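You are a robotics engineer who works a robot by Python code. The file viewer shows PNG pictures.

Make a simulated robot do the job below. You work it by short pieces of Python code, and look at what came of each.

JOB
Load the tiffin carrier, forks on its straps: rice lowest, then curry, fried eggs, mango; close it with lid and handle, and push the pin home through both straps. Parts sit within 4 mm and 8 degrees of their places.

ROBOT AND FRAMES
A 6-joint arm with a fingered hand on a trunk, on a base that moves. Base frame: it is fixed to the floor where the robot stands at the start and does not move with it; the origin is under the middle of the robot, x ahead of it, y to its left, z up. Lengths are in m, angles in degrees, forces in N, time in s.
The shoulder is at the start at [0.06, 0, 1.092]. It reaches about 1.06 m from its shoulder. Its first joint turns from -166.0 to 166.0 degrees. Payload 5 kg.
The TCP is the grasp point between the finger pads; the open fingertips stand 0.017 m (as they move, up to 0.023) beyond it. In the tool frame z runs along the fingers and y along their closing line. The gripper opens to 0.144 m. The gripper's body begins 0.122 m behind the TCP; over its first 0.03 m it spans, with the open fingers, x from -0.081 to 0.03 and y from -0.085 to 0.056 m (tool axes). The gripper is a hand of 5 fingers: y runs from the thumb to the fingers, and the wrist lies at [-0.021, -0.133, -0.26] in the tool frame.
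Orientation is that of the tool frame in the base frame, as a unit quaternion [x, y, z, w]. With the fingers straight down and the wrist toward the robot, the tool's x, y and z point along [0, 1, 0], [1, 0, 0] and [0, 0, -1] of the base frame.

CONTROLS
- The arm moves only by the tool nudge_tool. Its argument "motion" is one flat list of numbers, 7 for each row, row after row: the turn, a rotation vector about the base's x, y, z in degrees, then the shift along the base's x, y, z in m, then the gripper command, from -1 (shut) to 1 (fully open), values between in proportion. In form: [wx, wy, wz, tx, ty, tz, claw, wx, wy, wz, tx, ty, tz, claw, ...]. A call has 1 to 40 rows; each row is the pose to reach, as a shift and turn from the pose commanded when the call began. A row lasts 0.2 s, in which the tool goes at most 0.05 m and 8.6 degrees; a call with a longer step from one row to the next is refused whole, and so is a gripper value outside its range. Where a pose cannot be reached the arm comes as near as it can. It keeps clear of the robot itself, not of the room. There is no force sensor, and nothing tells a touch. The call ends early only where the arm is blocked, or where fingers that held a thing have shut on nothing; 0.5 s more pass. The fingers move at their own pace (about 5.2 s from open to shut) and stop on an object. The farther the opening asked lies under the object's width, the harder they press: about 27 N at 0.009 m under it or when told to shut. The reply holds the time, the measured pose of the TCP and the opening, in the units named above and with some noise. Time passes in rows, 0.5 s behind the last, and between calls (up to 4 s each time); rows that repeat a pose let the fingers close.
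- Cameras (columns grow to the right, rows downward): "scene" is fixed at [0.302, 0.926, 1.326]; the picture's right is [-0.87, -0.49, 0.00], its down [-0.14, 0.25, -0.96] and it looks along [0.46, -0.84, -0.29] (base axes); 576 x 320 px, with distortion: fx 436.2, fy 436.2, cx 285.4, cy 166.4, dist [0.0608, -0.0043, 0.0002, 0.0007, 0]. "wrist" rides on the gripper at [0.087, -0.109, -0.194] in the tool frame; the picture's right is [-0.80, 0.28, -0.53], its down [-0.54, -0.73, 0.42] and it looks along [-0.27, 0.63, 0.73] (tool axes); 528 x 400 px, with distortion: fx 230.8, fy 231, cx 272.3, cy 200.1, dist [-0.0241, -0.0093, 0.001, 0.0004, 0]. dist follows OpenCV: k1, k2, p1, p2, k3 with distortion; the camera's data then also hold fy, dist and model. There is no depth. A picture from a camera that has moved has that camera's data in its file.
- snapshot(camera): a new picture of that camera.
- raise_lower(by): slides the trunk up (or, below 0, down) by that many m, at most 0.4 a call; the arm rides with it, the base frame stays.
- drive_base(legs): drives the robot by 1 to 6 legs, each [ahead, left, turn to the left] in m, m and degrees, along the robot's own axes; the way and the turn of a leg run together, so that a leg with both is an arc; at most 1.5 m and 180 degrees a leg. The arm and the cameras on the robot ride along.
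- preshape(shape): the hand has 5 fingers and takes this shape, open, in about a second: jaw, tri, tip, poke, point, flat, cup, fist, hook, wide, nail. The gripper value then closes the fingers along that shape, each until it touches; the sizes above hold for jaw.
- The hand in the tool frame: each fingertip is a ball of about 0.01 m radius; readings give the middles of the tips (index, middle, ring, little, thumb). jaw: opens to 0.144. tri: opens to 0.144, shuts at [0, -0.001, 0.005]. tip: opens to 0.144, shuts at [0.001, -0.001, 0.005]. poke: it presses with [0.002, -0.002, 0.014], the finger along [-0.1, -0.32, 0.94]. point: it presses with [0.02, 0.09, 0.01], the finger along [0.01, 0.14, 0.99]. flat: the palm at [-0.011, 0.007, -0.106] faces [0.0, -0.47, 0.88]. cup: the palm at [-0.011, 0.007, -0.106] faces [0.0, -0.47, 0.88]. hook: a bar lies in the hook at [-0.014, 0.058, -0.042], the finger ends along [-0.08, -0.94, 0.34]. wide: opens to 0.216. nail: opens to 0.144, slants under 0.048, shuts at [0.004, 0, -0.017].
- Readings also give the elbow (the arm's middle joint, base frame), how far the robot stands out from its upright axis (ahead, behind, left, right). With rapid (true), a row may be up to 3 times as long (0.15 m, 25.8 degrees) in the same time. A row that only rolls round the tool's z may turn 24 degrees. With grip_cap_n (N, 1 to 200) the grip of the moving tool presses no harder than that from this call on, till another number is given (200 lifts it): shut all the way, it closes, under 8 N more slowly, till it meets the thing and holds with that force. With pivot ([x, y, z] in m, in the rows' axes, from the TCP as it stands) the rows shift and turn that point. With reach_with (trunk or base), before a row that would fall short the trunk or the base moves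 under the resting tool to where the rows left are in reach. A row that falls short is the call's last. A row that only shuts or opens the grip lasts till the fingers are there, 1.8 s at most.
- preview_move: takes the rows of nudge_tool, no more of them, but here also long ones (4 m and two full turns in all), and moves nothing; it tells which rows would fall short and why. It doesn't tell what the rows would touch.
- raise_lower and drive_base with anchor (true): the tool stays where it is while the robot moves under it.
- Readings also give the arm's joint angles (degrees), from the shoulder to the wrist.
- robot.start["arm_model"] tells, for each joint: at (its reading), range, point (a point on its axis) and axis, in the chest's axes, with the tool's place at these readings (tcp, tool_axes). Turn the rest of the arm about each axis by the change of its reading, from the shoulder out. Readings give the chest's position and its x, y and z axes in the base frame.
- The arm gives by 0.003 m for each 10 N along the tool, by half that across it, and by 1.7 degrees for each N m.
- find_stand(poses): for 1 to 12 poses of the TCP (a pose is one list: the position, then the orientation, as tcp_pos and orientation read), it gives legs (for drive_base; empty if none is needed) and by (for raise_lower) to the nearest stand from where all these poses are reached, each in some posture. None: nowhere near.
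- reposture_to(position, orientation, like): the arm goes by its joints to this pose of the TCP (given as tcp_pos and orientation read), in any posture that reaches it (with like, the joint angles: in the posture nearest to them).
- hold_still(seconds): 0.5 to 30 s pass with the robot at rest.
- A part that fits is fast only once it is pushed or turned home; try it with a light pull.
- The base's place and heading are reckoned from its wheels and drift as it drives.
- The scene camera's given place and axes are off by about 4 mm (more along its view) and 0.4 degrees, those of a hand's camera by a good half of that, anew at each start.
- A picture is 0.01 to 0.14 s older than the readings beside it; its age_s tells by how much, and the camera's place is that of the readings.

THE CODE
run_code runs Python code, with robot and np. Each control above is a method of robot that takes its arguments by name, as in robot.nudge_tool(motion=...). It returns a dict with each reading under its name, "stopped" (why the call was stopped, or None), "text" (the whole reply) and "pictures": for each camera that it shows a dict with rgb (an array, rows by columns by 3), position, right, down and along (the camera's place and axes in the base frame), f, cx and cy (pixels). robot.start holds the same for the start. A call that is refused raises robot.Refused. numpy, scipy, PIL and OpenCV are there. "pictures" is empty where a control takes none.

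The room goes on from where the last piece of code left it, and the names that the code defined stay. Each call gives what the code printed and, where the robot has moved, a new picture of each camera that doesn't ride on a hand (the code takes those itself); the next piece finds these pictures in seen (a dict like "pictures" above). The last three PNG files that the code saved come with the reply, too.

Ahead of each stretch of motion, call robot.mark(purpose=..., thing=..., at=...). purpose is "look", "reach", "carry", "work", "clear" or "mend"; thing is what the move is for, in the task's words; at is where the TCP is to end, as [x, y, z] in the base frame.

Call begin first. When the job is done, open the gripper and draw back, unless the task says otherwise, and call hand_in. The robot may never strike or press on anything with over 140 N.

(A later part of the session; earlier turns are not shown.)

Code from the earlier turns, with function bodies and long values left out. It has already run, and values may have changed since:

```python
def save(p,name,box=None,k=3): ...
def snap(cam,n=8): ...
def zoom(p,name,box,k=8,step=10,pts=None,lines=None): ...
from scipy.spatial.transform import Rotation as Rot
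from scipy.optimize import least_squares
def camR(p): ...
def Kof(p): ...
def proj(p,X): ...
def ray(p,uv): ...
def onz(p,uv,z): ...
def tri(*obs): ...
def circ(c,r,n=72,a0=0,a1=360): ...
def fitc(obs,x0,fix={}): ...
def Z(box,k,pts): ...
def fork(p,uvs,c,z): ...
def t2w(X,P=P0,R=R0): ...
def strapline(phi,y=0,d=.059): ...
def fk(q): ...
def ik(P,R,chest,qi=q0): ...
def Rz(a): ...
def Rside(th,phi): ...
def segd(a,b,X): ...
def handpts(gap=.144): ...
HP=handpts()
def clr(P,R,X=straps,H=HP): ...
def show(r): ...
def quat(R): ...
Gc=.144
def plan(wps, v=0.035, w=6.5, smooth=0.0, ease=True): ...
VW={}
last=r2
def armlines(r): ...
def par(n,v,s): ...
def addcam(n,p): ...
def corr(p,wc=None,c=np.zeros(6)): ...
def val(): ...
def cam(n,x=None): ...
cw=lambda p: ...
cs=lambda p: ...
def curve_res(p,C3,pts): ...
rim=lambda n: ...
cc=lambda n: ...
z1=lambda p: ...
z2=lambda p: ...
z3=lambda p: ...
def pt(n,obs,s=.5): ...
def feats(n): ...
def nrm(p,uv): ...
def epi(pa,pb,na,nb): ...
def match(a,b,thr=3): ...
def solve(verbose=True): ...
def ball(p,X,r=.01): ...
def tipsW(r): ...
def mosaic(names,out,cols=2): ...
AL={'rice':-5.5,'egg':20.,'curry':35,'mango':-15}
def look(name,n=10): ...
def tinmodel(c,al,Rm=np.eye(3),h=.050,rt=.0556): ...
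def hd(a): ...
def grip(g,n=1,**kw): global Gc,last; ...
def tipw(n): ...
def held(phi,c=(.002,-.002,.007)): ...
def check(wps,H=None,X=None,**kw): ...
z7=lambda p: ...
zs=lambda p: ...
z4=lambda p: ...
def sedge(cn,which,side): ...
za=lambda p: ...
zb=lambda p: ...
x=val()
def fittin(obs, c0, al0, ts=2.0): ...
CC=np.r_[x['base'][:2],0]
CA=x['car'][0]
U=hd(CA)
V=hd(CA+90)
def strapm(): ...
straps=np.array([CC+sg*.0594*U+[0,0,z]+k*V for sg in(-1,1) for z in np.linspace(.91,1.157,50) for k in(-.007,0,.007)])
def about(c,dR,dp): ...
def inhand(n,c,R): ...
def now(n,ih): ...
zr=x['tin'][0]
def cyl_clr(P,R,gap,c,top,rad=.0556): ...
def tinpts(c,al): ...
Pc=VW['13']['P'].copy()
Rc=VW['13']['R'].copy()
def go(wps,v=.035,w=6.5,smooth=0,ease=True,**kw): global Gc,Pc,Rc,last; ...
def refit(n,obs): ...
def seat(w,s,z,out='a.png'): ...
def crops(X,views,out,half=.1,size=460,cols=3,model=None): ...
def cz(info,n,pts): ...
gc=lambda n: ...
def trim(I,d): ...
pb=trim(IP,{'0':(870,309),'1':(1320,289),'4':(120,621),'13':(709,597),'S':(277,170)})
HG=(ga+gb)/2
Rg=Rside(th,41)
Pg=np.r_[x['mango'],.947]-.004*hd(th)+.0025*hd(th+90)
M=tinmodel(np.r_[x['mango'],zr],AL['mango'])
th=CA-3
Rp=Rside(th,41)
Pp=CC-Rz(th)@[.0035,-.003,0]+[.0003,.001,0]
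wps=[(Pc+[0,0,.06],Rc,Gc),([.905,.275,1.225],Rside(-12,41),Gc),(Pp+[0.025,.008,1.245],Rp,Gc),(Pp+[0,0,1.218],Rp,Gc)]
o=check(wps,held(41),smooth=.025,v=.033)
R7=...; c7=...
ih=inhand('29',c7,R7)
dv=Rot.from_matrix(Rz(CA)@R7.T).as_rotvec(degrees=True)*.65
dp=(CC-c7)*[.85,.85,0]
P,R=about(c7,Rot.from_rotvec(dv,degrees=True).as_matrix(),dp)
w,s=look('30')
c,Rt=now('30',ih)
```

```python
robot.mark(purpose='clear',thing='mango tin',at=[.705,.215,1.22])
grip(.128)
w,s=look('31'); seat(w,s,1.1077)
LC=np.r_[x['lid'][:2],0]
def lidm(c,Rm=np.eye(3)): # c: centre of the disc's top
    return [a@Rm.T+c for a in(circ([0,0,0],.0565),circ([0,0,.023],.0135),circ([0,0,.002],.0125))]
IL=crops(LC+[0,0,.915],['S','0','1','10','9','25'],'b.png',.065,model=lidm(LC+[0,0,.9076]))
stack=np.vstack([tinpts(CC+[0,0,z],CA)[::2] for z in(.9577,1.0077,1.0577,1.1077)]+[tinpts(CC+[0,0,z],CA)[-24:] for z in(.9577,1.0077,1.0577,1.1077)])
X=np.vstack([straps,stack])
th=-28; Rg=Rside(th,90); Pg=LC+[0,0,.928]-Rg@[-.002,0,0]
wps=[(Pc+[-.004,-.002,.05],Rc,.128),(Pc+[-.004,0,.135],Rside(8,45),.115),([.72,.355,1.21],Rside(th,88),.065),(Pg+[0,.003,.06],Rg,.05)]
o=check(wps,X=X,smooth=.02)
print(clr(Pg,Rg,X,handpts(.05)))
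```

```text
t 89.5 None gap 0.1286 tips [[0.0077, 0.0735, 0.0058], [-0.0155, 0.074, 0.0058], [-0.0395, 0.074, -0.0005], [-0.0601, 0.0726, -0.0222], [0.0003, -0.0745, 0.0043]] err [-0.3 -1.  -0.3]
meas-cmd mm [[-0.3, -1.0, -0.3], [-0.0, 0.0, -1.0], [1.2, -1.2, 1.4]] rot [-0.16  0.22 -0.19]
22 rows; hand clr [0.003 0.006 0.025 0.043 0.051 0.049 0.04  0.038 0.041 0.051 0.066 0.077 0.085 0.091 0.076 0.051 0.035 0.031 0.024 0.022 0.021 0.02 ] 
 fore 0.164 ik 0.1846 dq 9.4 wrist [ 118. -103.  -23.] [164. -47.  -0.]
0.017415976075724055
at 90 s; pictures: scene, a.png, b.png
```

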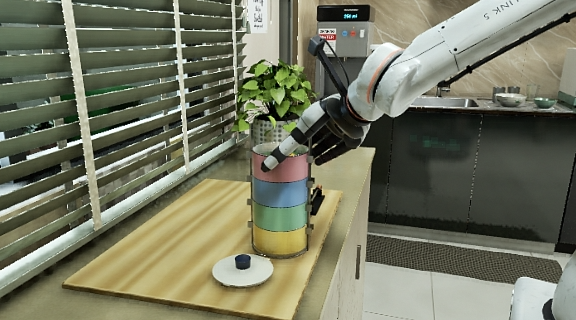

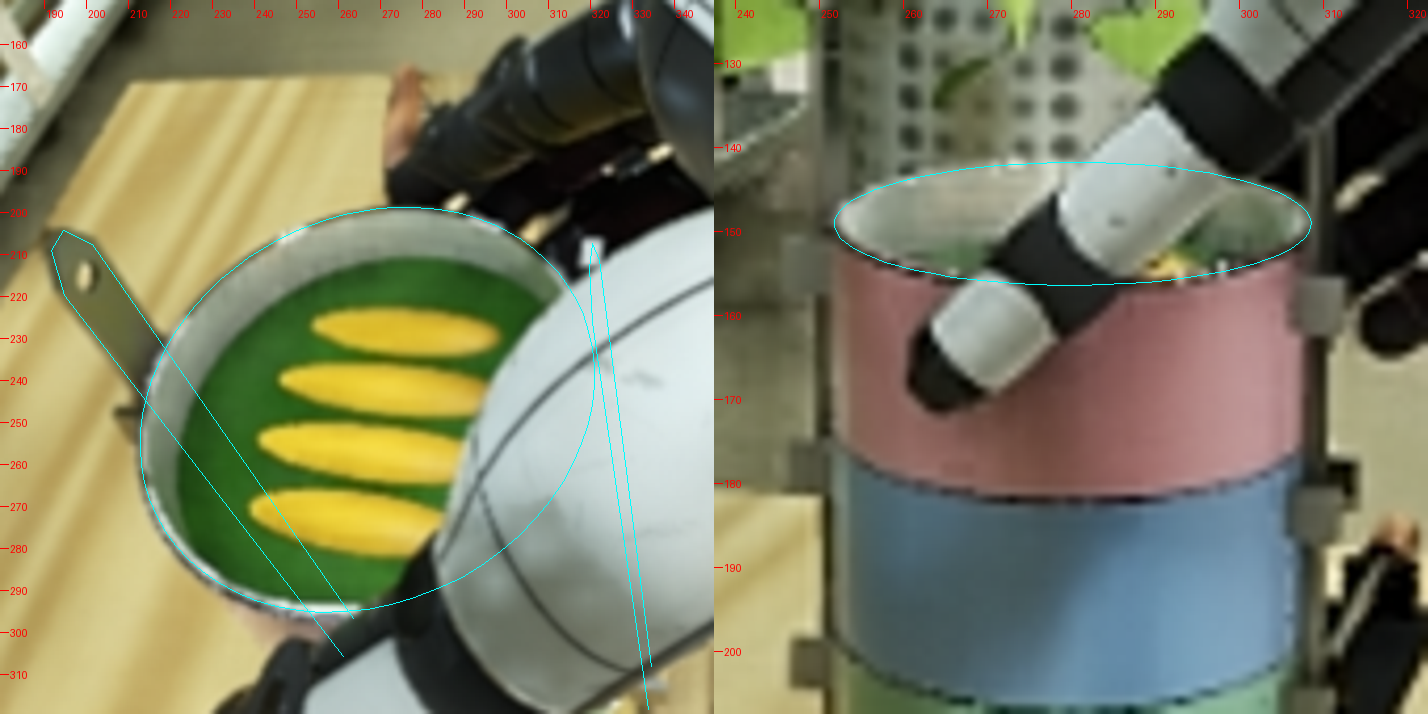

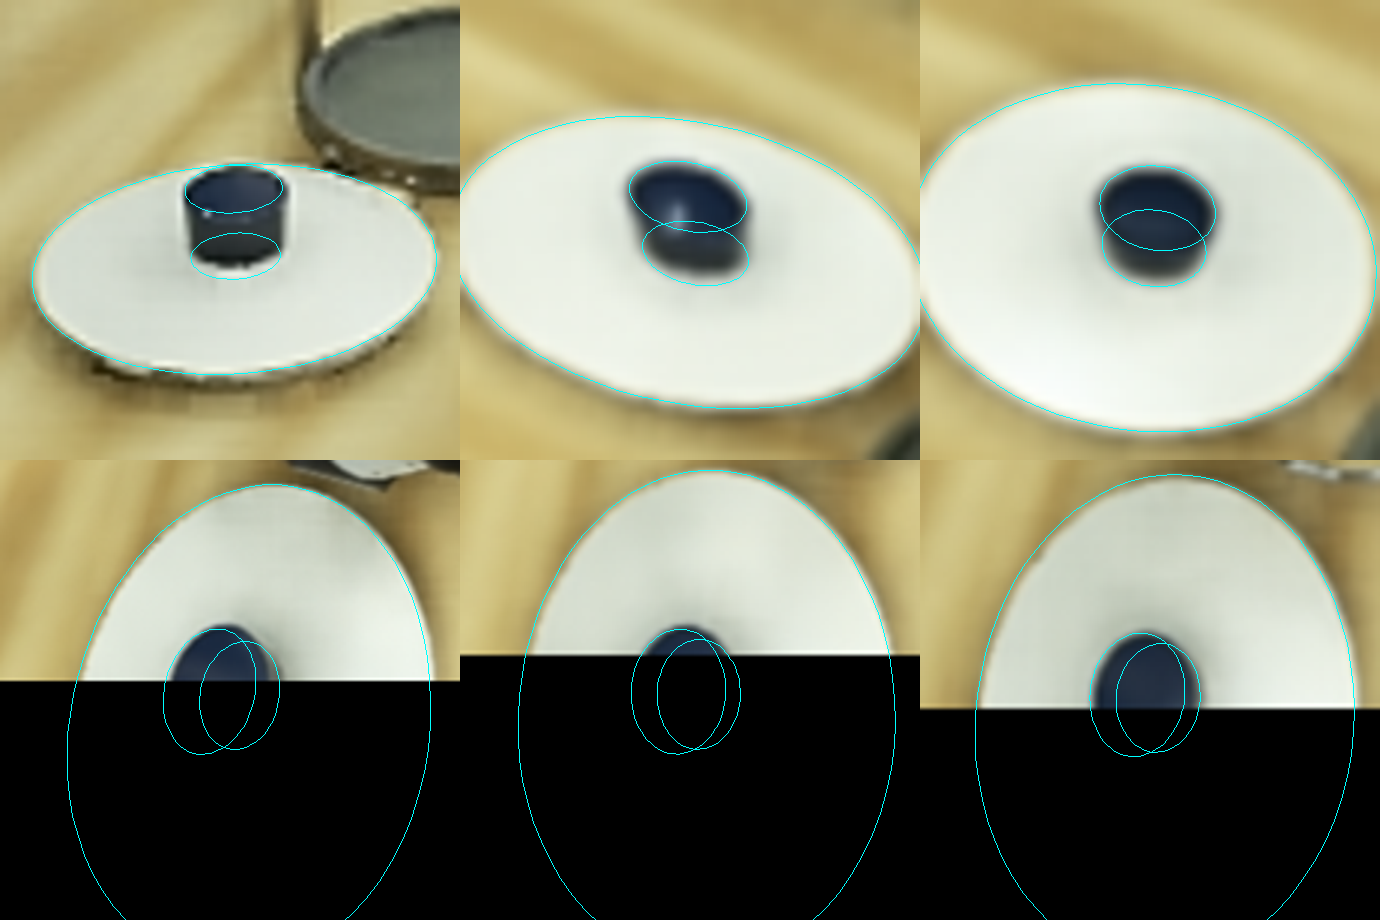

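```python
ch=np.array(last['chest position'])
qa,e=ik(np.r_[Pc[:2]-[.004,0],1.26],Rside(8,41),ch,last['joint angles']); print(qa,e)
for th_ in(-28,-22):
  q=np.array([-20,30,0,60,-20,110,110.])
  for n,P,R in[('lid high',LC+[0,.01,1.22],Rside(th_,90)),('lid mid',LC+[0,.01,1.1],Rside(th_,90)),('lid',LC+[0,0,.93],Rside(th_,90)),('lid up',LC+[0,0,1.2],Rside(5,90)),('top',CC+[0,0,1.2],Rside(45,90)),('seat',CC+[0,0,1.133],Rside(45,90)),('handle',HG,Rside(113,90)),('htop',CC+[0,0,1.23],Rside(CA,90)),('pin',pb,Rside(104.6,90)),('pinpre',CC-.23*U+[0,0,1.148],Rside(CA,90)),('pinin',CC-.07*U+[0,0,1.148],Rside(CA,90))]:
    q,e=ik(P,R,ch,q); print(th_,n,q.round(),round(e,4))
Pb=LC+[0,.02,1.23]; Rb=Rside(-12,88)
qb,e=ik(Pb,Rb,ch,[-20,30,0,60,-20,110,110.]); print(qb,e)
for t in np.linspace(0,1,11):
    p,r,pts,_=fk(qa+(qb-qa)*t); p=p+ch; Wp=HP[:,:3]@r.T+p
    print(round(t,1),p,'minz %.3f maxu %.3f clr %.3f'%((Wp[:,2]-HP[:,3]).min(),(Wp@U+HP[:,3]).max(),clr(p,r,X)))
```

```text
[-17.8717 -19.1109   0.     118.0772 140.0583 -65.0731 -21.5209] 8.389584544712043e-13
-28 lid high [ -24.   30.    0.   53. -101.  164.   57.] 0.0405
-28 lid mid [-23.  37.   0.  57. -88. 152.  73.] 0.0
-28 lid [-23.  42.   0.  73. -61. 116. 106.] 0.0
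-28 lid up [-26.  24.   0.  64. -84. 132.  57.] 0.0
-28 top [ -9.  -0.   0.  94. -55.  79.  40.] 0.0
-28 seat [ -9.   0.   0. 103. -54.  69.  49.] 0.0
-28 handle [ 28.  43.   0.  69.  22.  58. -86.] 0.0
-28 htop [-13.  11.   0.  77. -73. 111.  51.] 0.0
-28 pin [ 38.  37.   0.  83.  30.  51. -93.] 0.0
-28 pinpre [-12. -28.   0. 125. -68.  99.  62.] 0.0
-28 pinin [-13.  -1.   0. 102. -67.  96.  66.] 0.0
-22 lid high [ -24.   31.    0.   52. -104.  164.   51.] 0.0288
-22 lid mid [-24.  35.   0.  61. -83. 144.  76.] 0.0
-22 lid [-23.  40.   0.  76. -61. 112. 105.] 0.0
-22 lid up [-26.  24.   0.  64. -84. 132.  57.] 0.0
-22 top [ -9.  -0.   0.  94. -55.  79.  40.] 0.0
-22 seat [ -9.   0.   0. 103. -54.  69.  49.] 0.0
-22 handle [ 28.  43.   0.  69.  22.  58. -86.] 0.0
-22 htop [-13.  11.   0.  77. -73. 111.  51.] 0.0
-22 pin [ 38.  37.   0.  83.  30.  51. -93.] 0.0
-22 pinpre [-12. -28.   0. 125. -68.  99.  62.] 0.0
-22 pinin [-13.  -1.   0. 102. -67.  96.  66.] 0.0
[ -26.7644   31.3667    0.       48.3919 -108.3248  164.       43.1424] 0.008854535305122656
0.0 [0.7045 0.2174 1.26  ] minz 1.219 maxu 0.760 clr 0.084
0.1 [0.7895 0.3026 1.3679] minz 1.318 maxu 0.872 clr 0.162
0.2 [0.8179 0.4204 1.4362] minz 1.386 maxu 0.952 clr 0.249
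0.3 [0.8021 0.5318 1.4408] minz 1.400 maxu 0.986 clr 0.297
0.4 [0.7662 0.5994 1.3887] minz 1.355 maxu 0.981 clr 0.311
0.5 [0.7323 0.6059 1.3109] minz 1.269 maxu 0.957 clr 0.293
0.6 [0.7108 0.5601 1.2433] minz 1.190 maxu 0.921 clr 0.241
0.7 [0.701  0.4894 1.2073] minz 1.155 maxu 0.880 clr 0.146
0.8 [0.6982 0.4233 1.2027] minz 1.158 maxu 0.886 clr 0.088
0.9 [0.7019 0.3796 1.2142] minz 1.184 maxu 0.915 clr 0.079
1.0 [0.7183 0.3596 1.226 ] minz 1.207 maxu 0.927 clr 0.085
at 90 s; pictures: none, as the robot has not moved
```

```python
wps=[(Pc+[-.004,-.002,.05],Rc,.128),(Pc+[-.004,0.01,.155],Rside(14,44),.115)]
o=check(wps,X=X,smooth=.015); assert o[1:,0].min()>.004 and o[:,2].max()<1e-3
go(wps,smooth=.015)
Pb=LC+[0,.055,1.24]; Rb=Rside(35,86)
qb,e=ik(Pb,Rb,ch,[-22,5,0,90,-55,85,50.]); print(qb,e); qa=np.array(last['joint angles'])
mc=1
for t in np.linspace(0,1,11):
    p,r,pts,_=fk(qa+(qb-qa)*t); p=p+ch; Wp=HP[:,:3]@r.T+p; mc=min(mc,clr(p,r,X))
    print(round(t,1),p,'minz %.3f maxu %.3f clr %.3f'%((Wp[:,2]-HP[:,3]).min(),(Wp@U+HP[:,3]).max(),clr(p,r,X)))
assert mc>.05 and e<1e-4
robot.mark(purpose='reach',thing='lid',at=[.72,.342,.93])
last=robot.reposture_to(position=Pb.tolist(),orientation=quat(Rb),like=qb.tolist()); show(last); Pc=Pb.copy(); Rc=Rb
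w,s=look('32')
zoom(w,'a.png',(0,0,528,400),2.5,50,lines=[proj(w,l) for l in lidm(LC+[0,0,.9076])+strapm()+[circ(CC+[0,0,1.1077],.0556)]])
zoom(s,'b.png',(200,110,360,300),6,lines=[proj(s,l) for l in strapm()])
th=-20; Rg=Rside(th,86); Pg=LC+[0,0,.930]-Rg@[-.002,0,0]
wps=[(LC+[0,.035,1.08],Rside(0,86),.07),(Pg+[0,.004,.04],Rg,.048)]
o=check(wps,X=X,smooth=.02); print(clr(Pg,Rg,X,handpts(.048)))
```

```text
7 rows; hand clr [0.002 0.005 0.02  0.041 0.05  0.065 0.072] 
 fore 0.184 ik 0.0 dq 6.6 wrist [118. -60. -33.] [143. -47.  -5.]
rows 7 t 91.4 tcp [0.7055, 0.2277, 1.2535] err mm [ 1.   0.3 -2.1] gap 0.1177 q [-16.0, -19.6, 0.0, 117.4, 143.7, -60.4, -33.4] chest [0.1013, 0.2183, 1.0925]
[-30.5325  12.8541   0.      72.9552 -70.1696 105.9881  52.7273] 6.094201235771228e-13
0.0 [0.7056 0.2282 1.2558] minz 1.217 maxu 0.761 clr 0.081
0.1 [0.7715 0.2835 1.3461] minz 1.303 maxu 0.851 clr 0.150
0.2 [0.8009 0.3692 1.4152] minz 1.373 maxu 0.916 clr 0.225
0.3 [0.7979 0.4646 1.4458] minz 1.397 maxu 0.953 clr 0.275
0.4 [0.7737 0.5464 1.4338] minz 1.396 maxu 0.965 clr 0.306
0.5 [0.7427 0.5963 1.3882] minz 1.356 maxu 0.957 clr 0.315
0.6 [0.7171 0.6061 1.327 ] minz 1.291 maxu 0.939 clr 0.302
0.7 [0.7036 0.5785 1.27  ] minz 1.226 maxu 0.918 clr 0.266
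0.8 [0.7027 0.5247 1.2327] minz 1.190 maxu 0.896 clr 0.195
0.9 [0.7103 0.4596 1.223 ] minz 1.190 maxu 0.873 clr 0.135
1.0 [0.7204 0.3972 1.24  ] minz 1.221 maxu 0.854 clr 0.101
{'stopped': None, 't': 99.1, 'tcp_pos': [0.7217, 0.3973, 1.2386], 'orientation': [0.953, 0.302, 0.034, -0.013], 'finger_gap': 0.1166, 'joint angles': [-30.5, 12.6, 0.0, 73.0, -69.9, 105.8, 52.6], 'chest position': [0.1017, 0.2192, 1.091], 'robot x, y, heading': [0.1008, 0.2187, -0.1]}
[[0.0075, 0.0681, 0.0061], [-0.0157, 0.0671, 0.0069], [-0.0397, 0.0681, 0.0005], [-0.0602, 0.0674, -0.0195], [0.001, -0.0672, 0.0051]]
meas-cmd mm [[1.3, 0.1, -1.4], [0.3, 1.0, -2.1], [0.7, 0.0, -0.4]] rot [ 0.19 -0.02  0.15]
15 rows; hand clr [0.109 0.103 0.093 0.078 0.065 0.055 0.048 0.039 0.034 0.028 0.021 0.018 0.017 0.015 0.015] 
 fore 0.195 ik 0.0 dq 4.5 wrist [-73. 106.  54.] [-64. 114. 105.]
0.01181117581517914
at 99 s; pictures: scene, a.png, b.png
```

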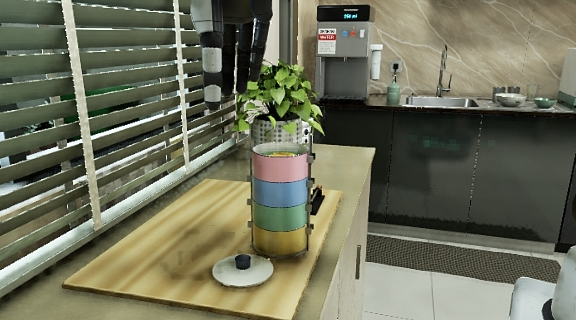

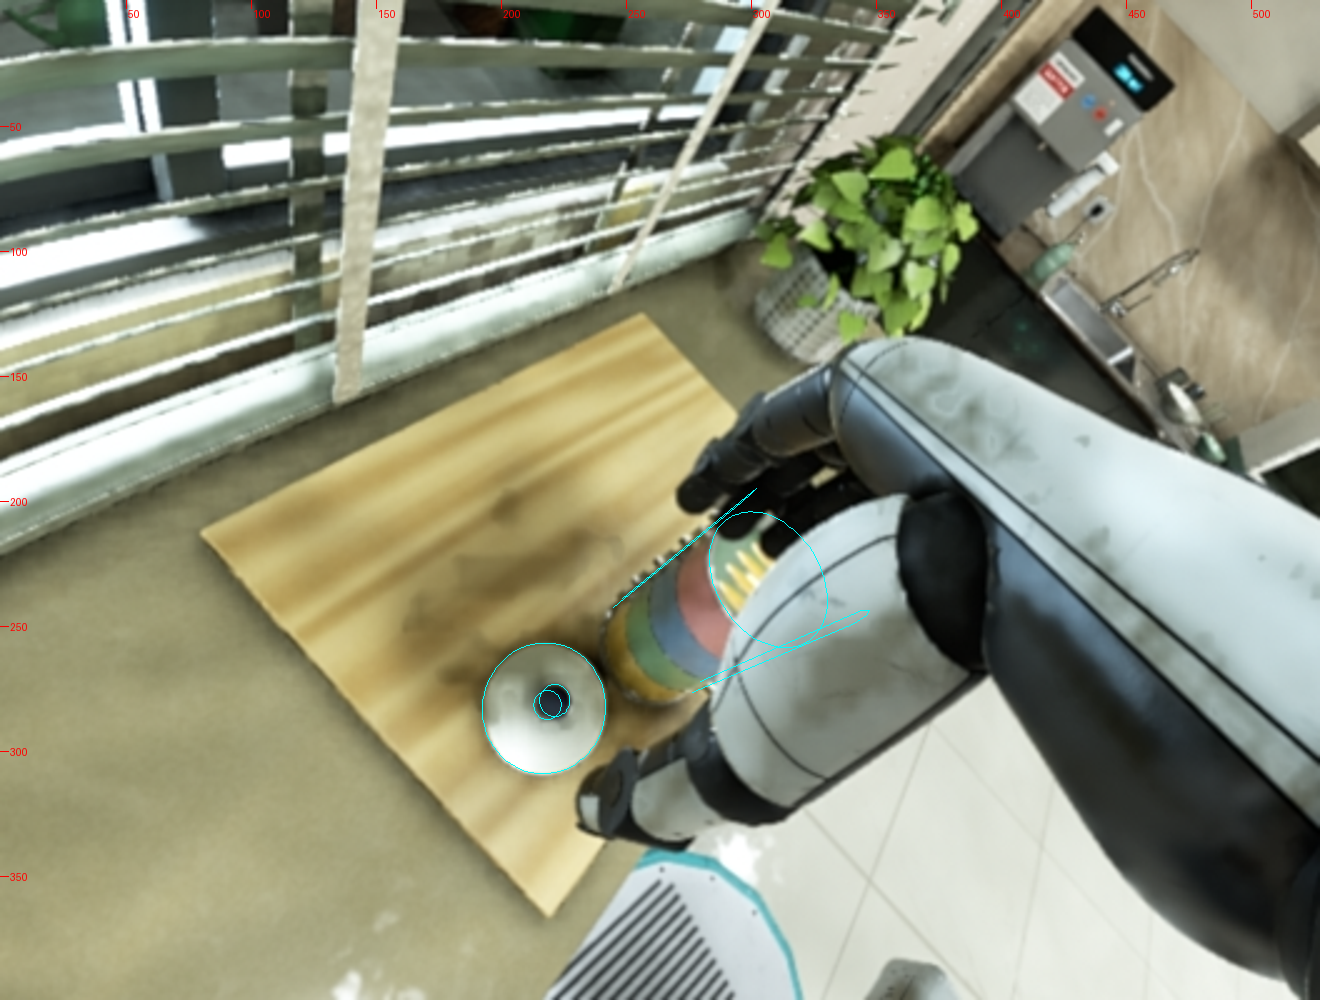

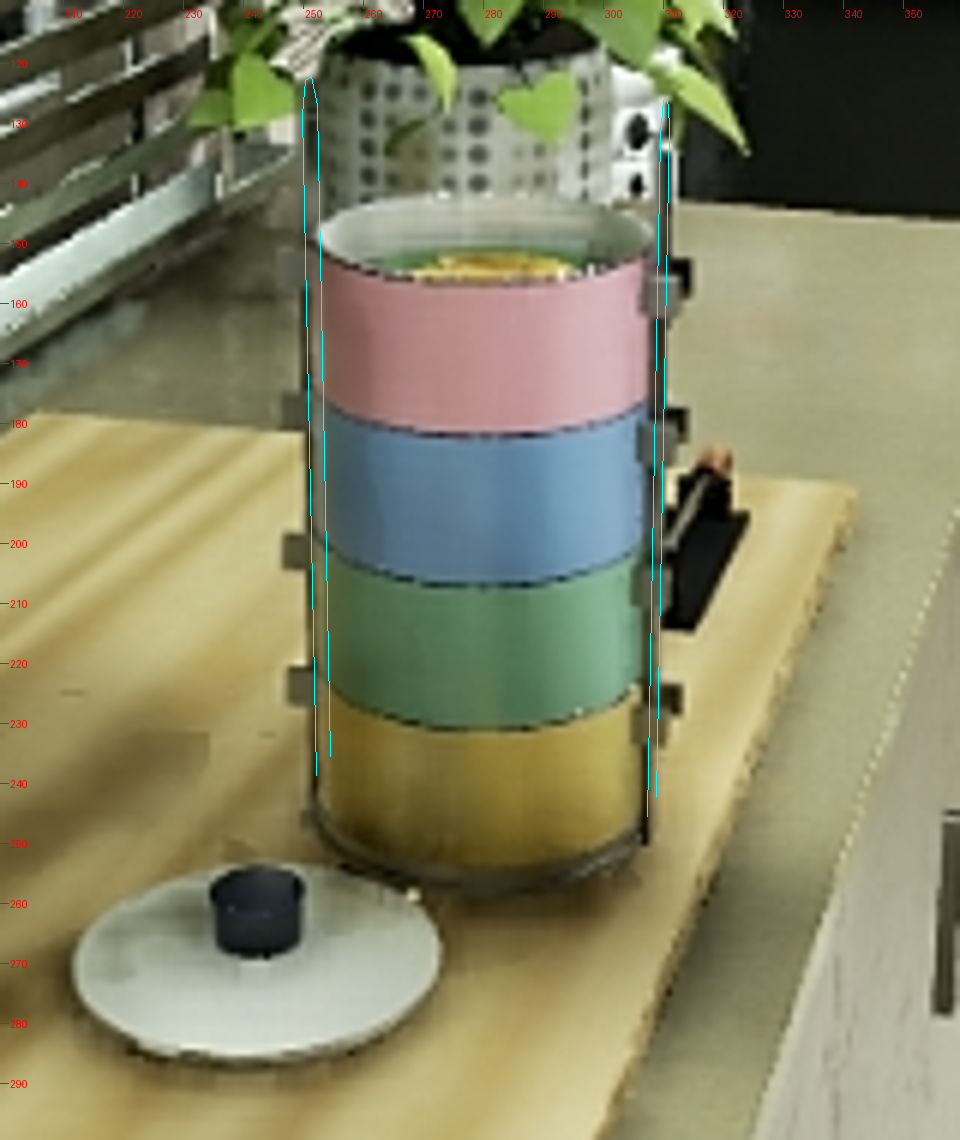

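```python
go(wps,smooth=.02)
w,s=look('33'); print(VW['33']['tips'])
zoom(w,'a.png',(150,100,450,380),4.2,10,lines=[proj(w,l) for l in lidm(LC+[0,0,.9076])]+[ball(w,t) for t in tipw('33')])
zoom(s,'b.png',(180,150,330,300),7,lines=[ball(s,t) for t in tipw('33')])
```

```text
rows 15 t 102.6 tcp [0.7227, 0.3452, 0.9725] err mm [ 0.4 -0.3  2.4] gap 0.0479 q [-25.2, 35.2, 0.0, 78.3, -64.8, 112.4, 105.0] chest [0.1021, 0.2193, 1.091]
meas-cmd mm [[0.4, -0.3, 2.4], [1.0, 0.1, 0.6], [1.2, -0.4, 1.6]] rot [-0.26 -0.11  0.11]
[[ 0.0093  0.0308  0.0052]
 [-0.016   0.033   0.0045]
 [-0.0391  0.0342  0.0001]
 [-0.0592  0.0546 -0.0162]
 [-0.0004 -0.0327  0.0036]]
at 103 s; pictures: scene, a.png, b.png
```

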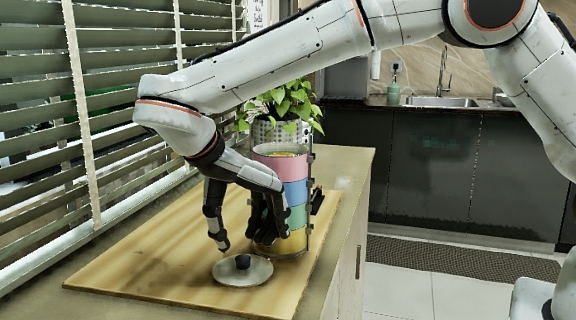

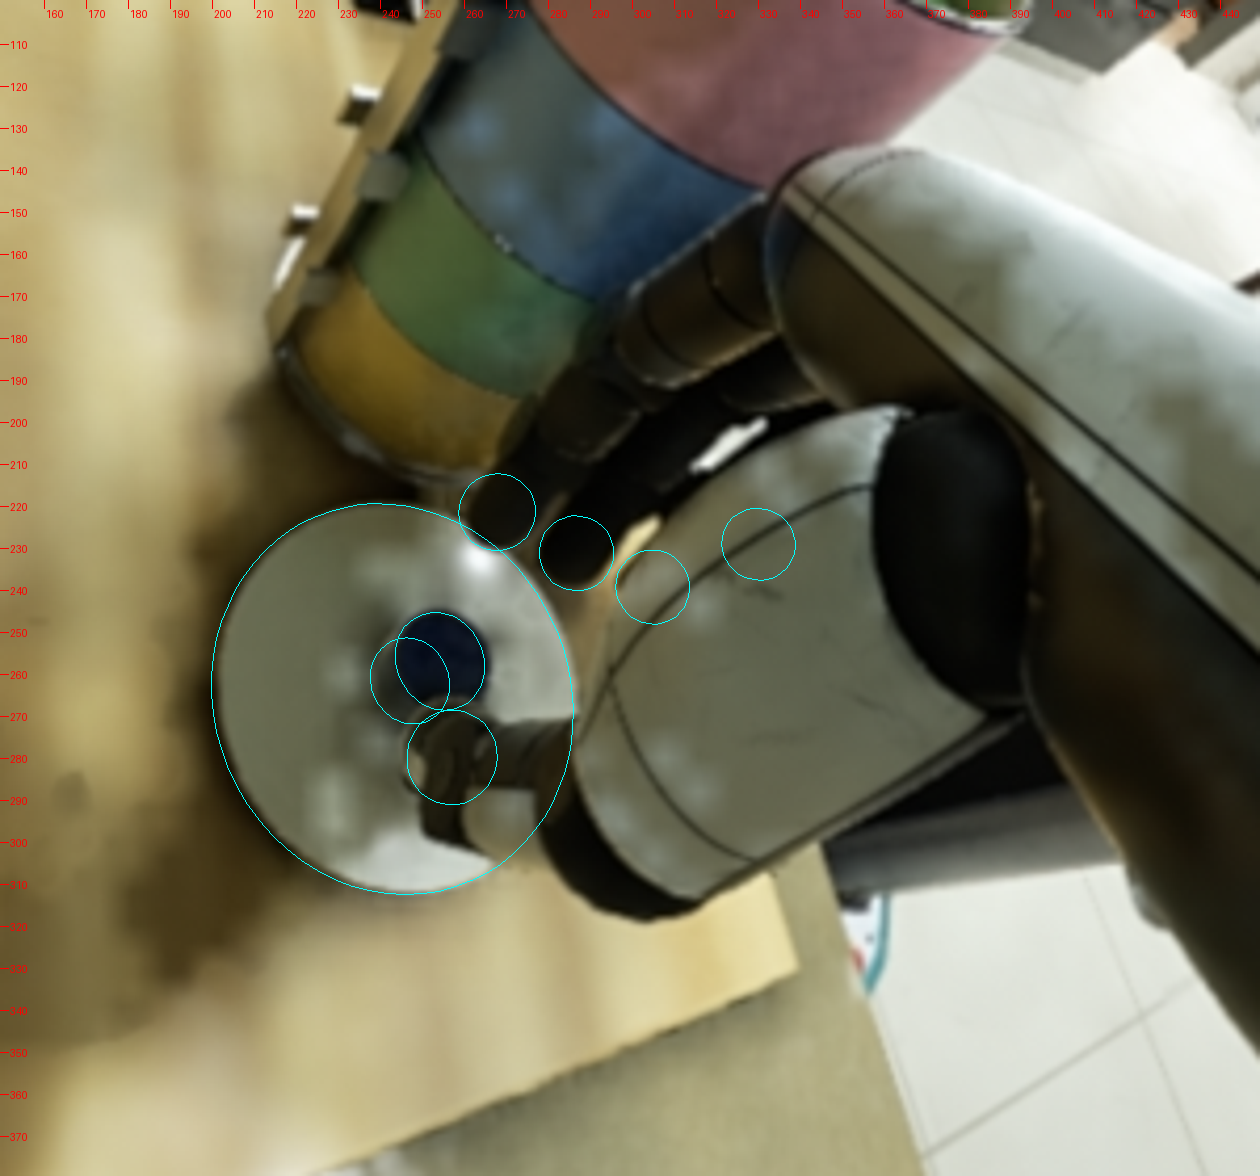

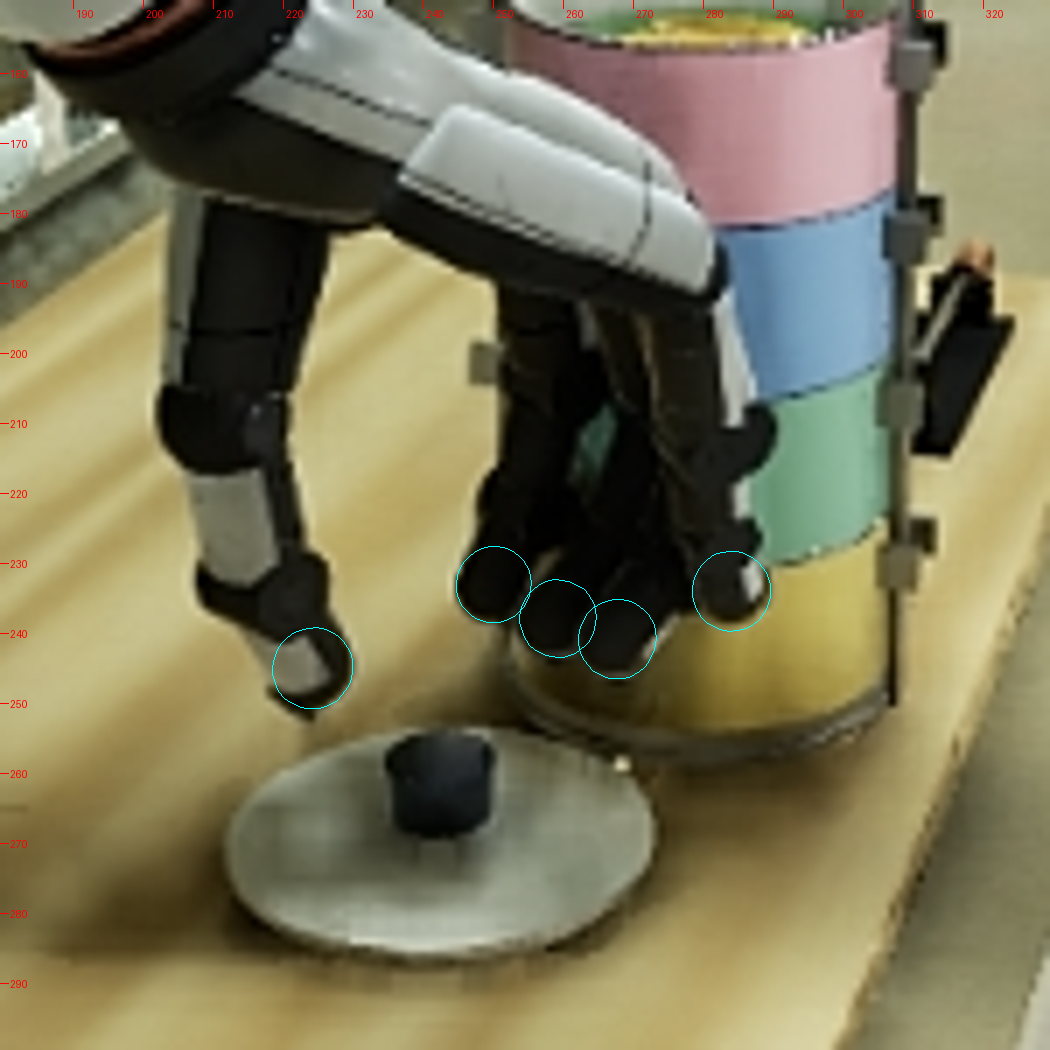

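```python
off=VW['33']['P']-Pc; print(off)
Pg=LC+[-.0005,-.0003,.929]-Rg@[-.003,.001,0]-off*1.2
go([(Pg,Rg,.044)],v=.013)
w,s=look('34'); print(tipw('34'))
assert abs(VW['34']['P'][2]-.929)<.0025
grip(.012,grip_cap_n=18)
w,s=look('35'); print(tipw('35'))
zoom(w,'a.png',(170,150,370,350),5.5,10,lines=[proj(w,l) for l in lidm(LC+[0,0,.9076])])
zoom(s,'b.png',(195,200,305,300),9,lines=[proj(s,l) for l in lidm(LC+[0,0,.9076])])
```

```text
[ 0.0006 -0.0001  0.001 ]
rows 6 t 104.1 tcp [0.7214, 0.3415, 0.9309] err mm [-1.  -0.4  2.9] gap 0.0459 q [-24.9, 37.5, 0.0, 80.7, -62.0, 106.6, 109.8] chest [0.1017, 0.2192, 1.0911]
meas-cmd mm [[-1.0, -0.4, 2.9], [0.1, 0.4, 2.2], [0.1, -0.8, 2.8]] rot [-0.39  0.02  0.14]
[[0.72   0.3088 0.9254]
 [0.6974 0.3166 0.9249]
 [0.6733 0.324  0.9274]
 [0.6512 0.3293 0.9436]
 [0.7341 0.3733 0.9262]]
t 105.5 None gap 0.0205 tips [[0.0075, 0.0173, 0.007], [-0.0165, 0.0189, 0.0044], [-0.0392, 0.0146, -0.0006], [-0.06, 0.0162, -0.0166], [0.0004, -0.0232, 0.0046]] err [ 0.4 -0.8  3.9]
meas-cmd mm [[0.4, -0.8, 3.9], [0.4, 1.1, 1.9], [1.2, -0.5, 2.9]] rot [-0.39  0.06  0.28]
[[0.7247 0.3228 0.9246]
 [0.7015 0.3295 0.9255]
 [0.6813 0.3413 0.9288]
 [0.6602 0.3473 0.9433]
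 [0.7316 0.3634 0.9262]]
at 106 s; pictures: scene, a.png, b.png
```

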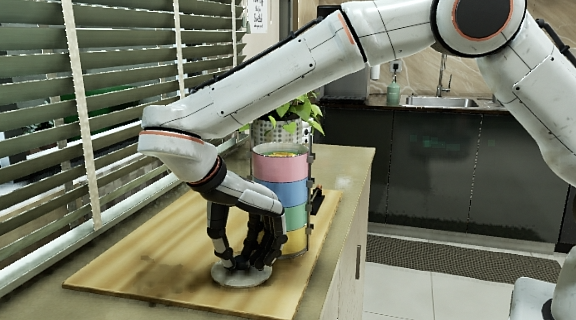

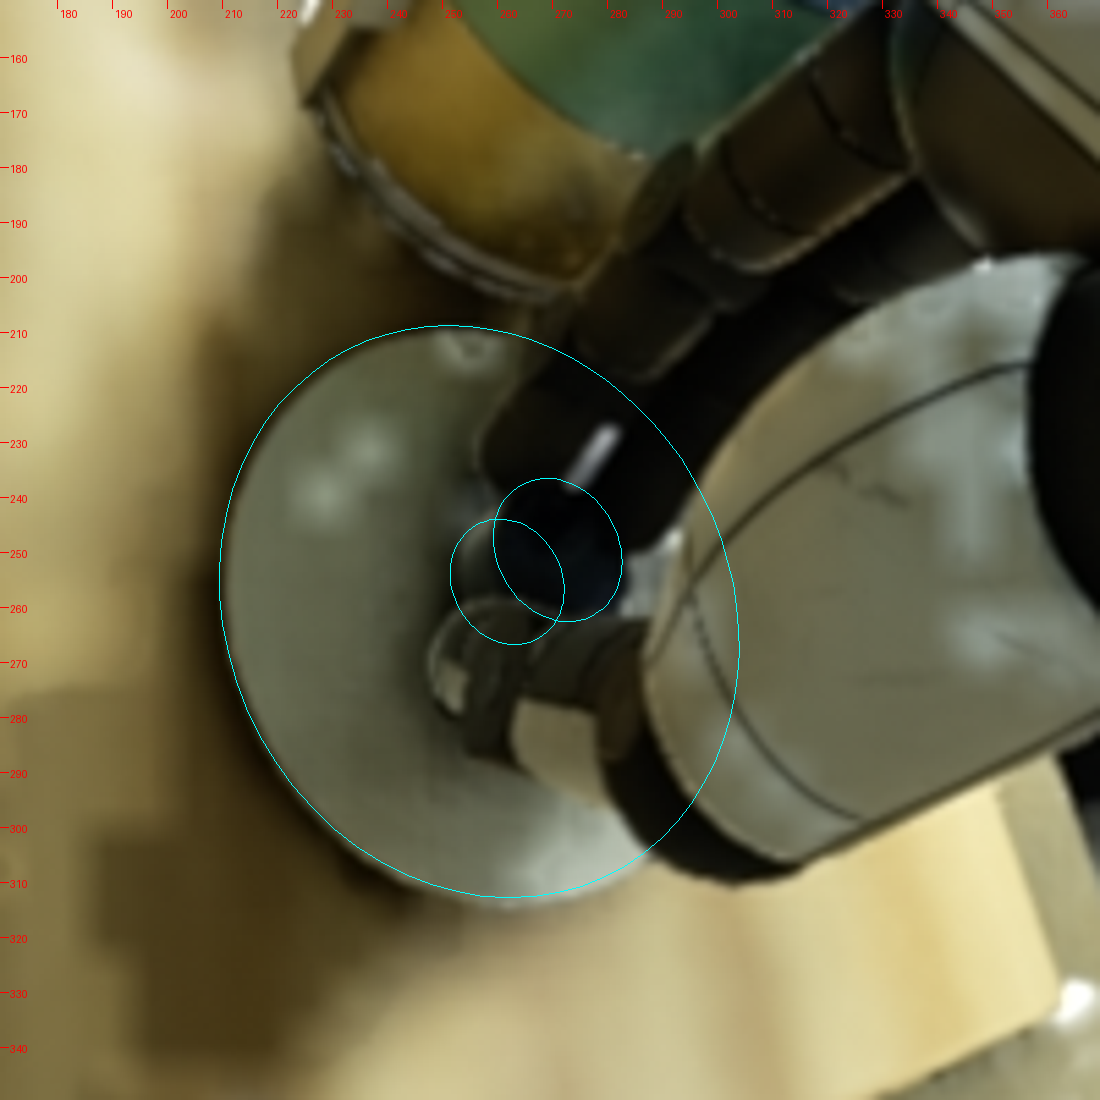

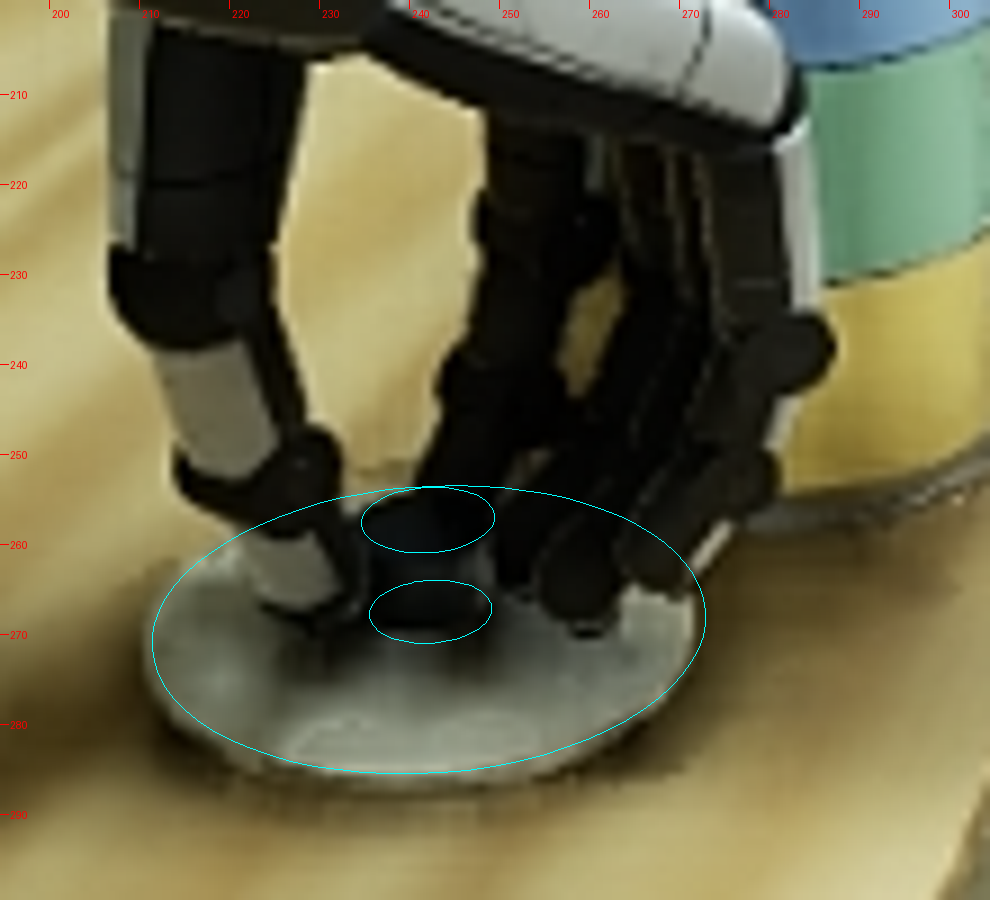

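```python
c0=LC+[.0006,.0015,.9076]; ihl=inhand('35',c0,np.eye(3)); print(ihl[0])
Hl=np.vstack([circ(c0+[0,0,dz],.057,30) for dz in(0,-.007)]); Hl=np.c_[(Hl-VW['35']['P'])@VW['35']['R'],np.zeros(60)]
Rp=Rside(52,86); Pp=CC+[0,0,1.174]-Rp@ihl[0]
wps=[(Pc+[0,.008,.05],Rc,Gc),(Pc+[0,.03,.2],Rside(22,86),Gc),(Pc+[0,.02,.3],Rside(38,86),Gc),(Pp+[0,.005,.035],Rp,Gc),(Pp,Rp,Gc)]
o=check(wps,Hl,X=X,smooth=.018); assert o[:,0].min()>.006 and o[:,2].max()<1e-3
robot.mark(purpose='carry',thing='lid',at=(Pp-[0,0,.063]).tolist())
go(wps,smooth=.018)
w,s=look('36'); c,Rt=now('36',ihl); print(c,VW['36']['tips'])
zoom(w,'a.png',(170,160,370,360),5.5,10,lines=[proj(w,l) for l in strapm()])
zoom(s,'b.png',(225,75,345,180),10)
```

```text
[-0.0042 -0.0012  0.0231]
18 rows; hand clr [0.019 0.022 0.023 0.021 0.02  0.021 0.033 0.044 0.046 0.05  0.071 0.079 0.061 0.046 0.043 0.037 0.02  0.01 ] 
 fore 0.178 ik 0.0 dq 7.3 wrist [-69.  68.  34.] [-45. 113. 109.]
rows 18 t 110.3 tcp [0.7164, 0.2135, 1.1975] err mm [ 0.  -0.4  0.2] gap 0.0186 q [-6.5, -3.8, 0.0, 98.0, -45.6, 68.4, 35.8] chest [0.1029, 0.2184, 1.0908]
meas-cmd mm [[0.0, -0.4, 0.2], [1.4, -0.6, 0.2], [1.5, -0.2, 0.1]] rot [-0.1  -0.14 -0.21]
[0.7146 0.2123 1.1741] [[ 0.0085  0.0172  0.0064]
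 [-0.0155  0.0188  0.0056]
 [-0.0392  0.0146 -0.0006]
 [-0.06    0.0162 -0.0166]
 [ 0.0003 -0.0219  0.0042]]
at 110 s; pictures: scene, a.png, b.png
```

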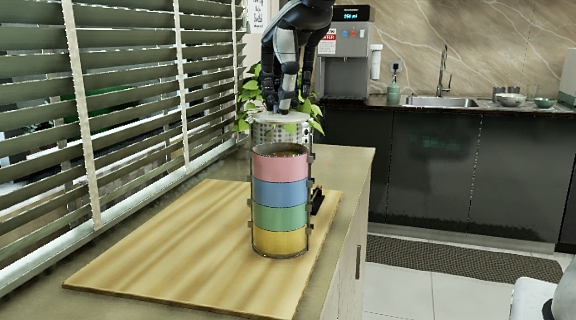

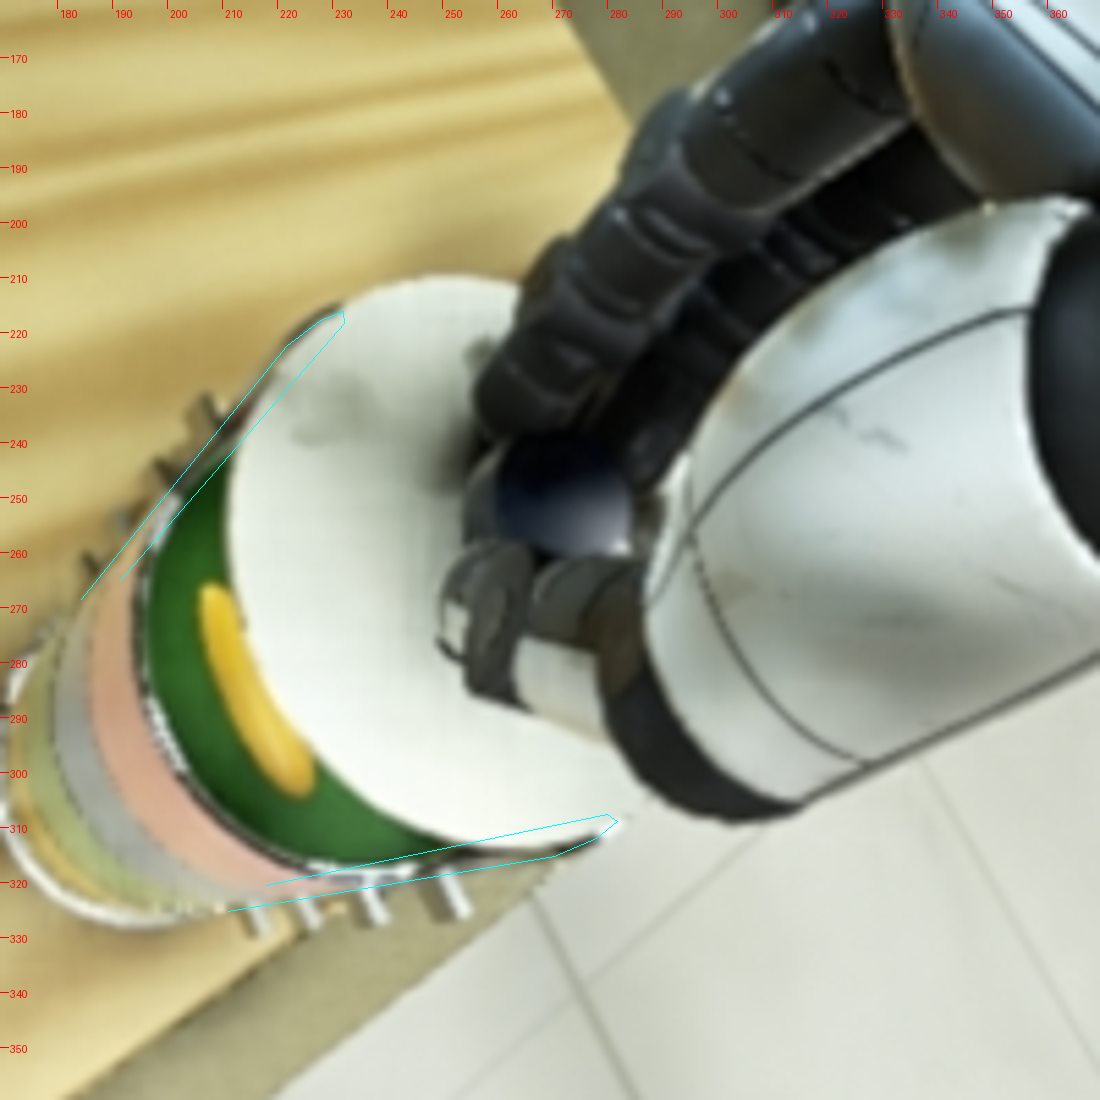

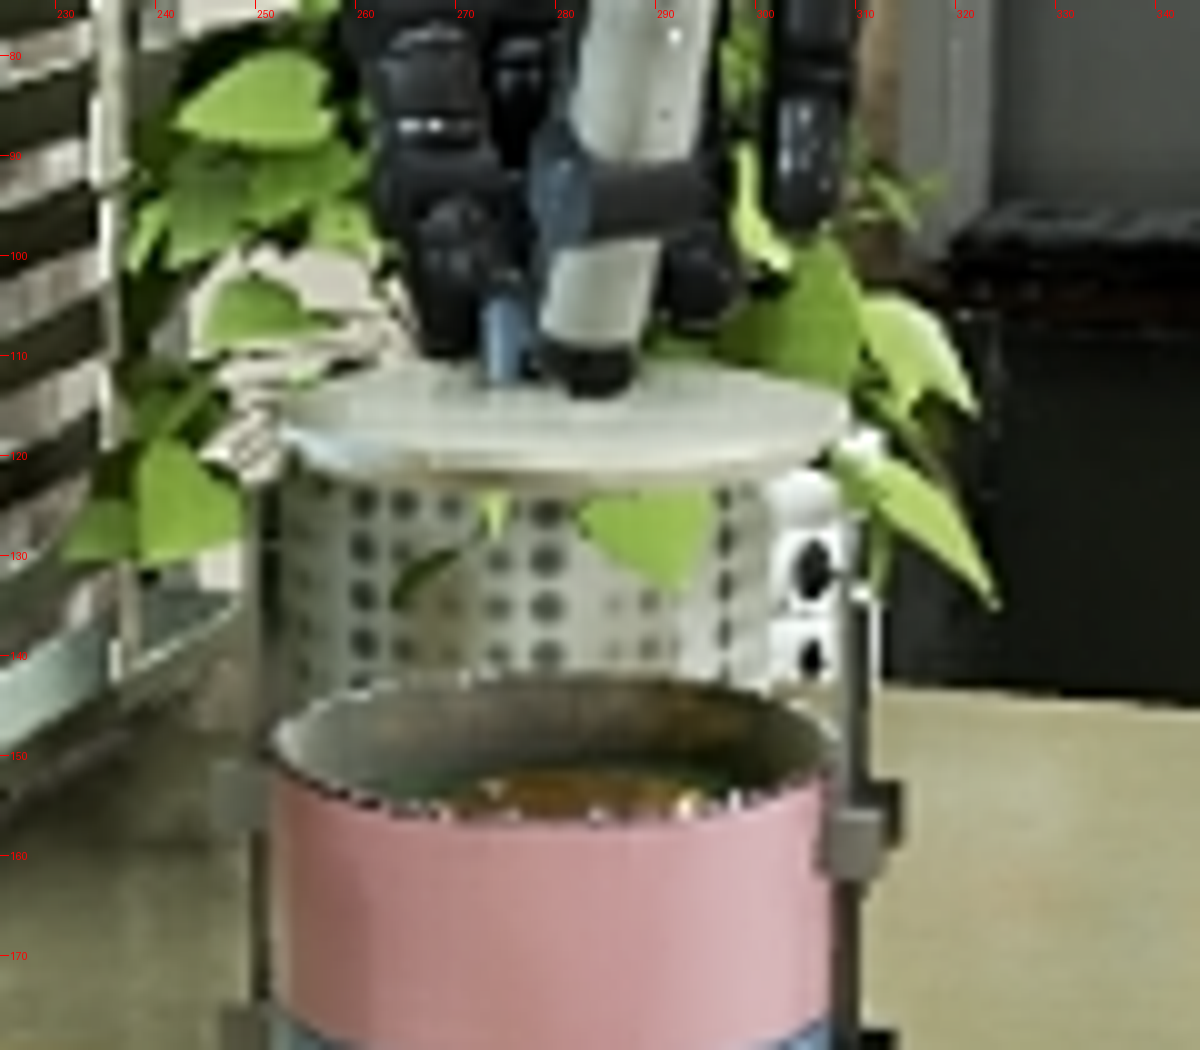

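```python
zw=lambda p:Z((170,160),5.5,p); zs2=lambda p:Z((225,75),10,p)
topW=zw([(215,455),(160,515),(135,600),(138,700),(175,780),(240,843),(310,873),(400,878)])
topS=zs2([(268,740),(320,707),(420,682),(550,672),(680,682),(790,713),(838,750),(780,793),(680,817),(560,825),(420,812),(310,783)])
w=refit('36',[(circ(CC+[0,0,1.1077],.0556,181),topW),(cc('base')(x),zw([(20,870),(75,916),(145,932),(200,924)]))])
print(fitc([(w,topW),(s,topS)],[*CC[:2],1.1077,.0556],{3:.0556}))
lw=zw([(227,520),(243,420),(285,350),(360,295),(445,274),(510,284),(245,630),(300,735),(385,812),(470,845),(540,848)])
ls=zs2([(278,424),(320,388),(390,366),(720,366),(800,382),(853,415),(810,446),(700,466),(600,470),(420,464)])
def fitlid(obs,c0):
    def res(y):
        R=Rot.from_rotvec([y[3],y[4],0],degrees=True).as_matrix(); C=circ([0,0,0],.056+y[5]*1e-3,181)@R.T+c0+y[:3]*1e-3
        return np.r_[np.concatenate([curve_res(p,C,d) for p,d in obs])/.5,y[3:5]/3,y[5]/.6]
    r=least_squares(res,np.zeros(6),loss='soft_l1',jac='3-point'); c=c0+r.x[:3]*1e-3
    print(c,'tilt',r.x[3:5],'r',56+r.x[5],'sd',np.sqrt(np.diag(np.linalg.inv(r.jac.T@r.jac))).round(2),'off',(c-CC)@U*1000,(c-CC)@V*1000); return c,Rot.from_rotvec([*r.x[3:5],0],degrees=True).as_matrix()
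cl,Rl=fitlid([(w,lw),(s,ls)],c)
```

```text
refit mm [ 0.4 -0.4  0.3] deg [-0.1  -0.1   0.01] rms0 1.84 rms 0.83
(array([0.7142, 0.2126, 1.1073, 0.0556]), np.float64(0.41))
[0.7158 0.2085 1.1725] tilt [ 0.0912 -0.3857] r 56.92912063938679 sd [0.27 0.58 0.46 0.53 0.57 0.37] off 0.8044857869609875 -4.441617118333126
at 110 s; pictures: none, as the robot has not moved
```

```python
z35=lambda p:Z((170,150),5.5,p)
w35=cw(VW['35']['W']); l35=z35([(224,575),(243,460),(300,378),(380,335),(450,328),(245,690),(310,800),(400,877),(510,908),(600,890)])
f35=fitc([(w35,l35)],[*LC[:2],.9076,.0565],{2:.9076}); print(f35)
ihl2=inhand('35',f35[0][:3],np.eye(3)); print(now('36',ihl2)[0])
print(fitc([(w,lw)],[*c,.0565],{3:f35[0][3]}),fitc([(w,lw)],[*c,.0565],{2:1.174}),fitc([(s,ls)],[*c,.0565],{2:1.174}),fitc([(s,ls)],[*c,.0565],{2:1.1725}))
zoom(w,'a.png',(170,160,370,360),5.5,10,lines=[proj(w,l) for l in lidm(cl)[:2]+[circ(CC+[0,0,1.1077],.0556)]],pts=proj(w,np.vstack(lidm(c)[:2])))
zoom(s,'b.png',(225,75,345,180),10,lines=[proj(s,l) for l in lidm(cl)[:2]],pts=proj(s,np.vstack(lidm(c)[:1])))
```

```text
(array([0.7185, 0.3421, 0.9076, 0.0578]), np.float64(0.58))
[0.7153 0.2094 1.1741]
(array([0.7162, 0.2069, 1.1705, 0.0578]), np.float64(0.32)) (array([0.7156, 0.209 , 1.174 , 0.0569]), np.float64(0.32)) (array([0.7103, 0.2161, 1.174 , 0.0554]), np.float64(0.27)) (array([0.7143, 0.2092, 1.1725, 0.0559]), np.float64(0.27))
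at 110 s; pictures: a.png, b.png
```

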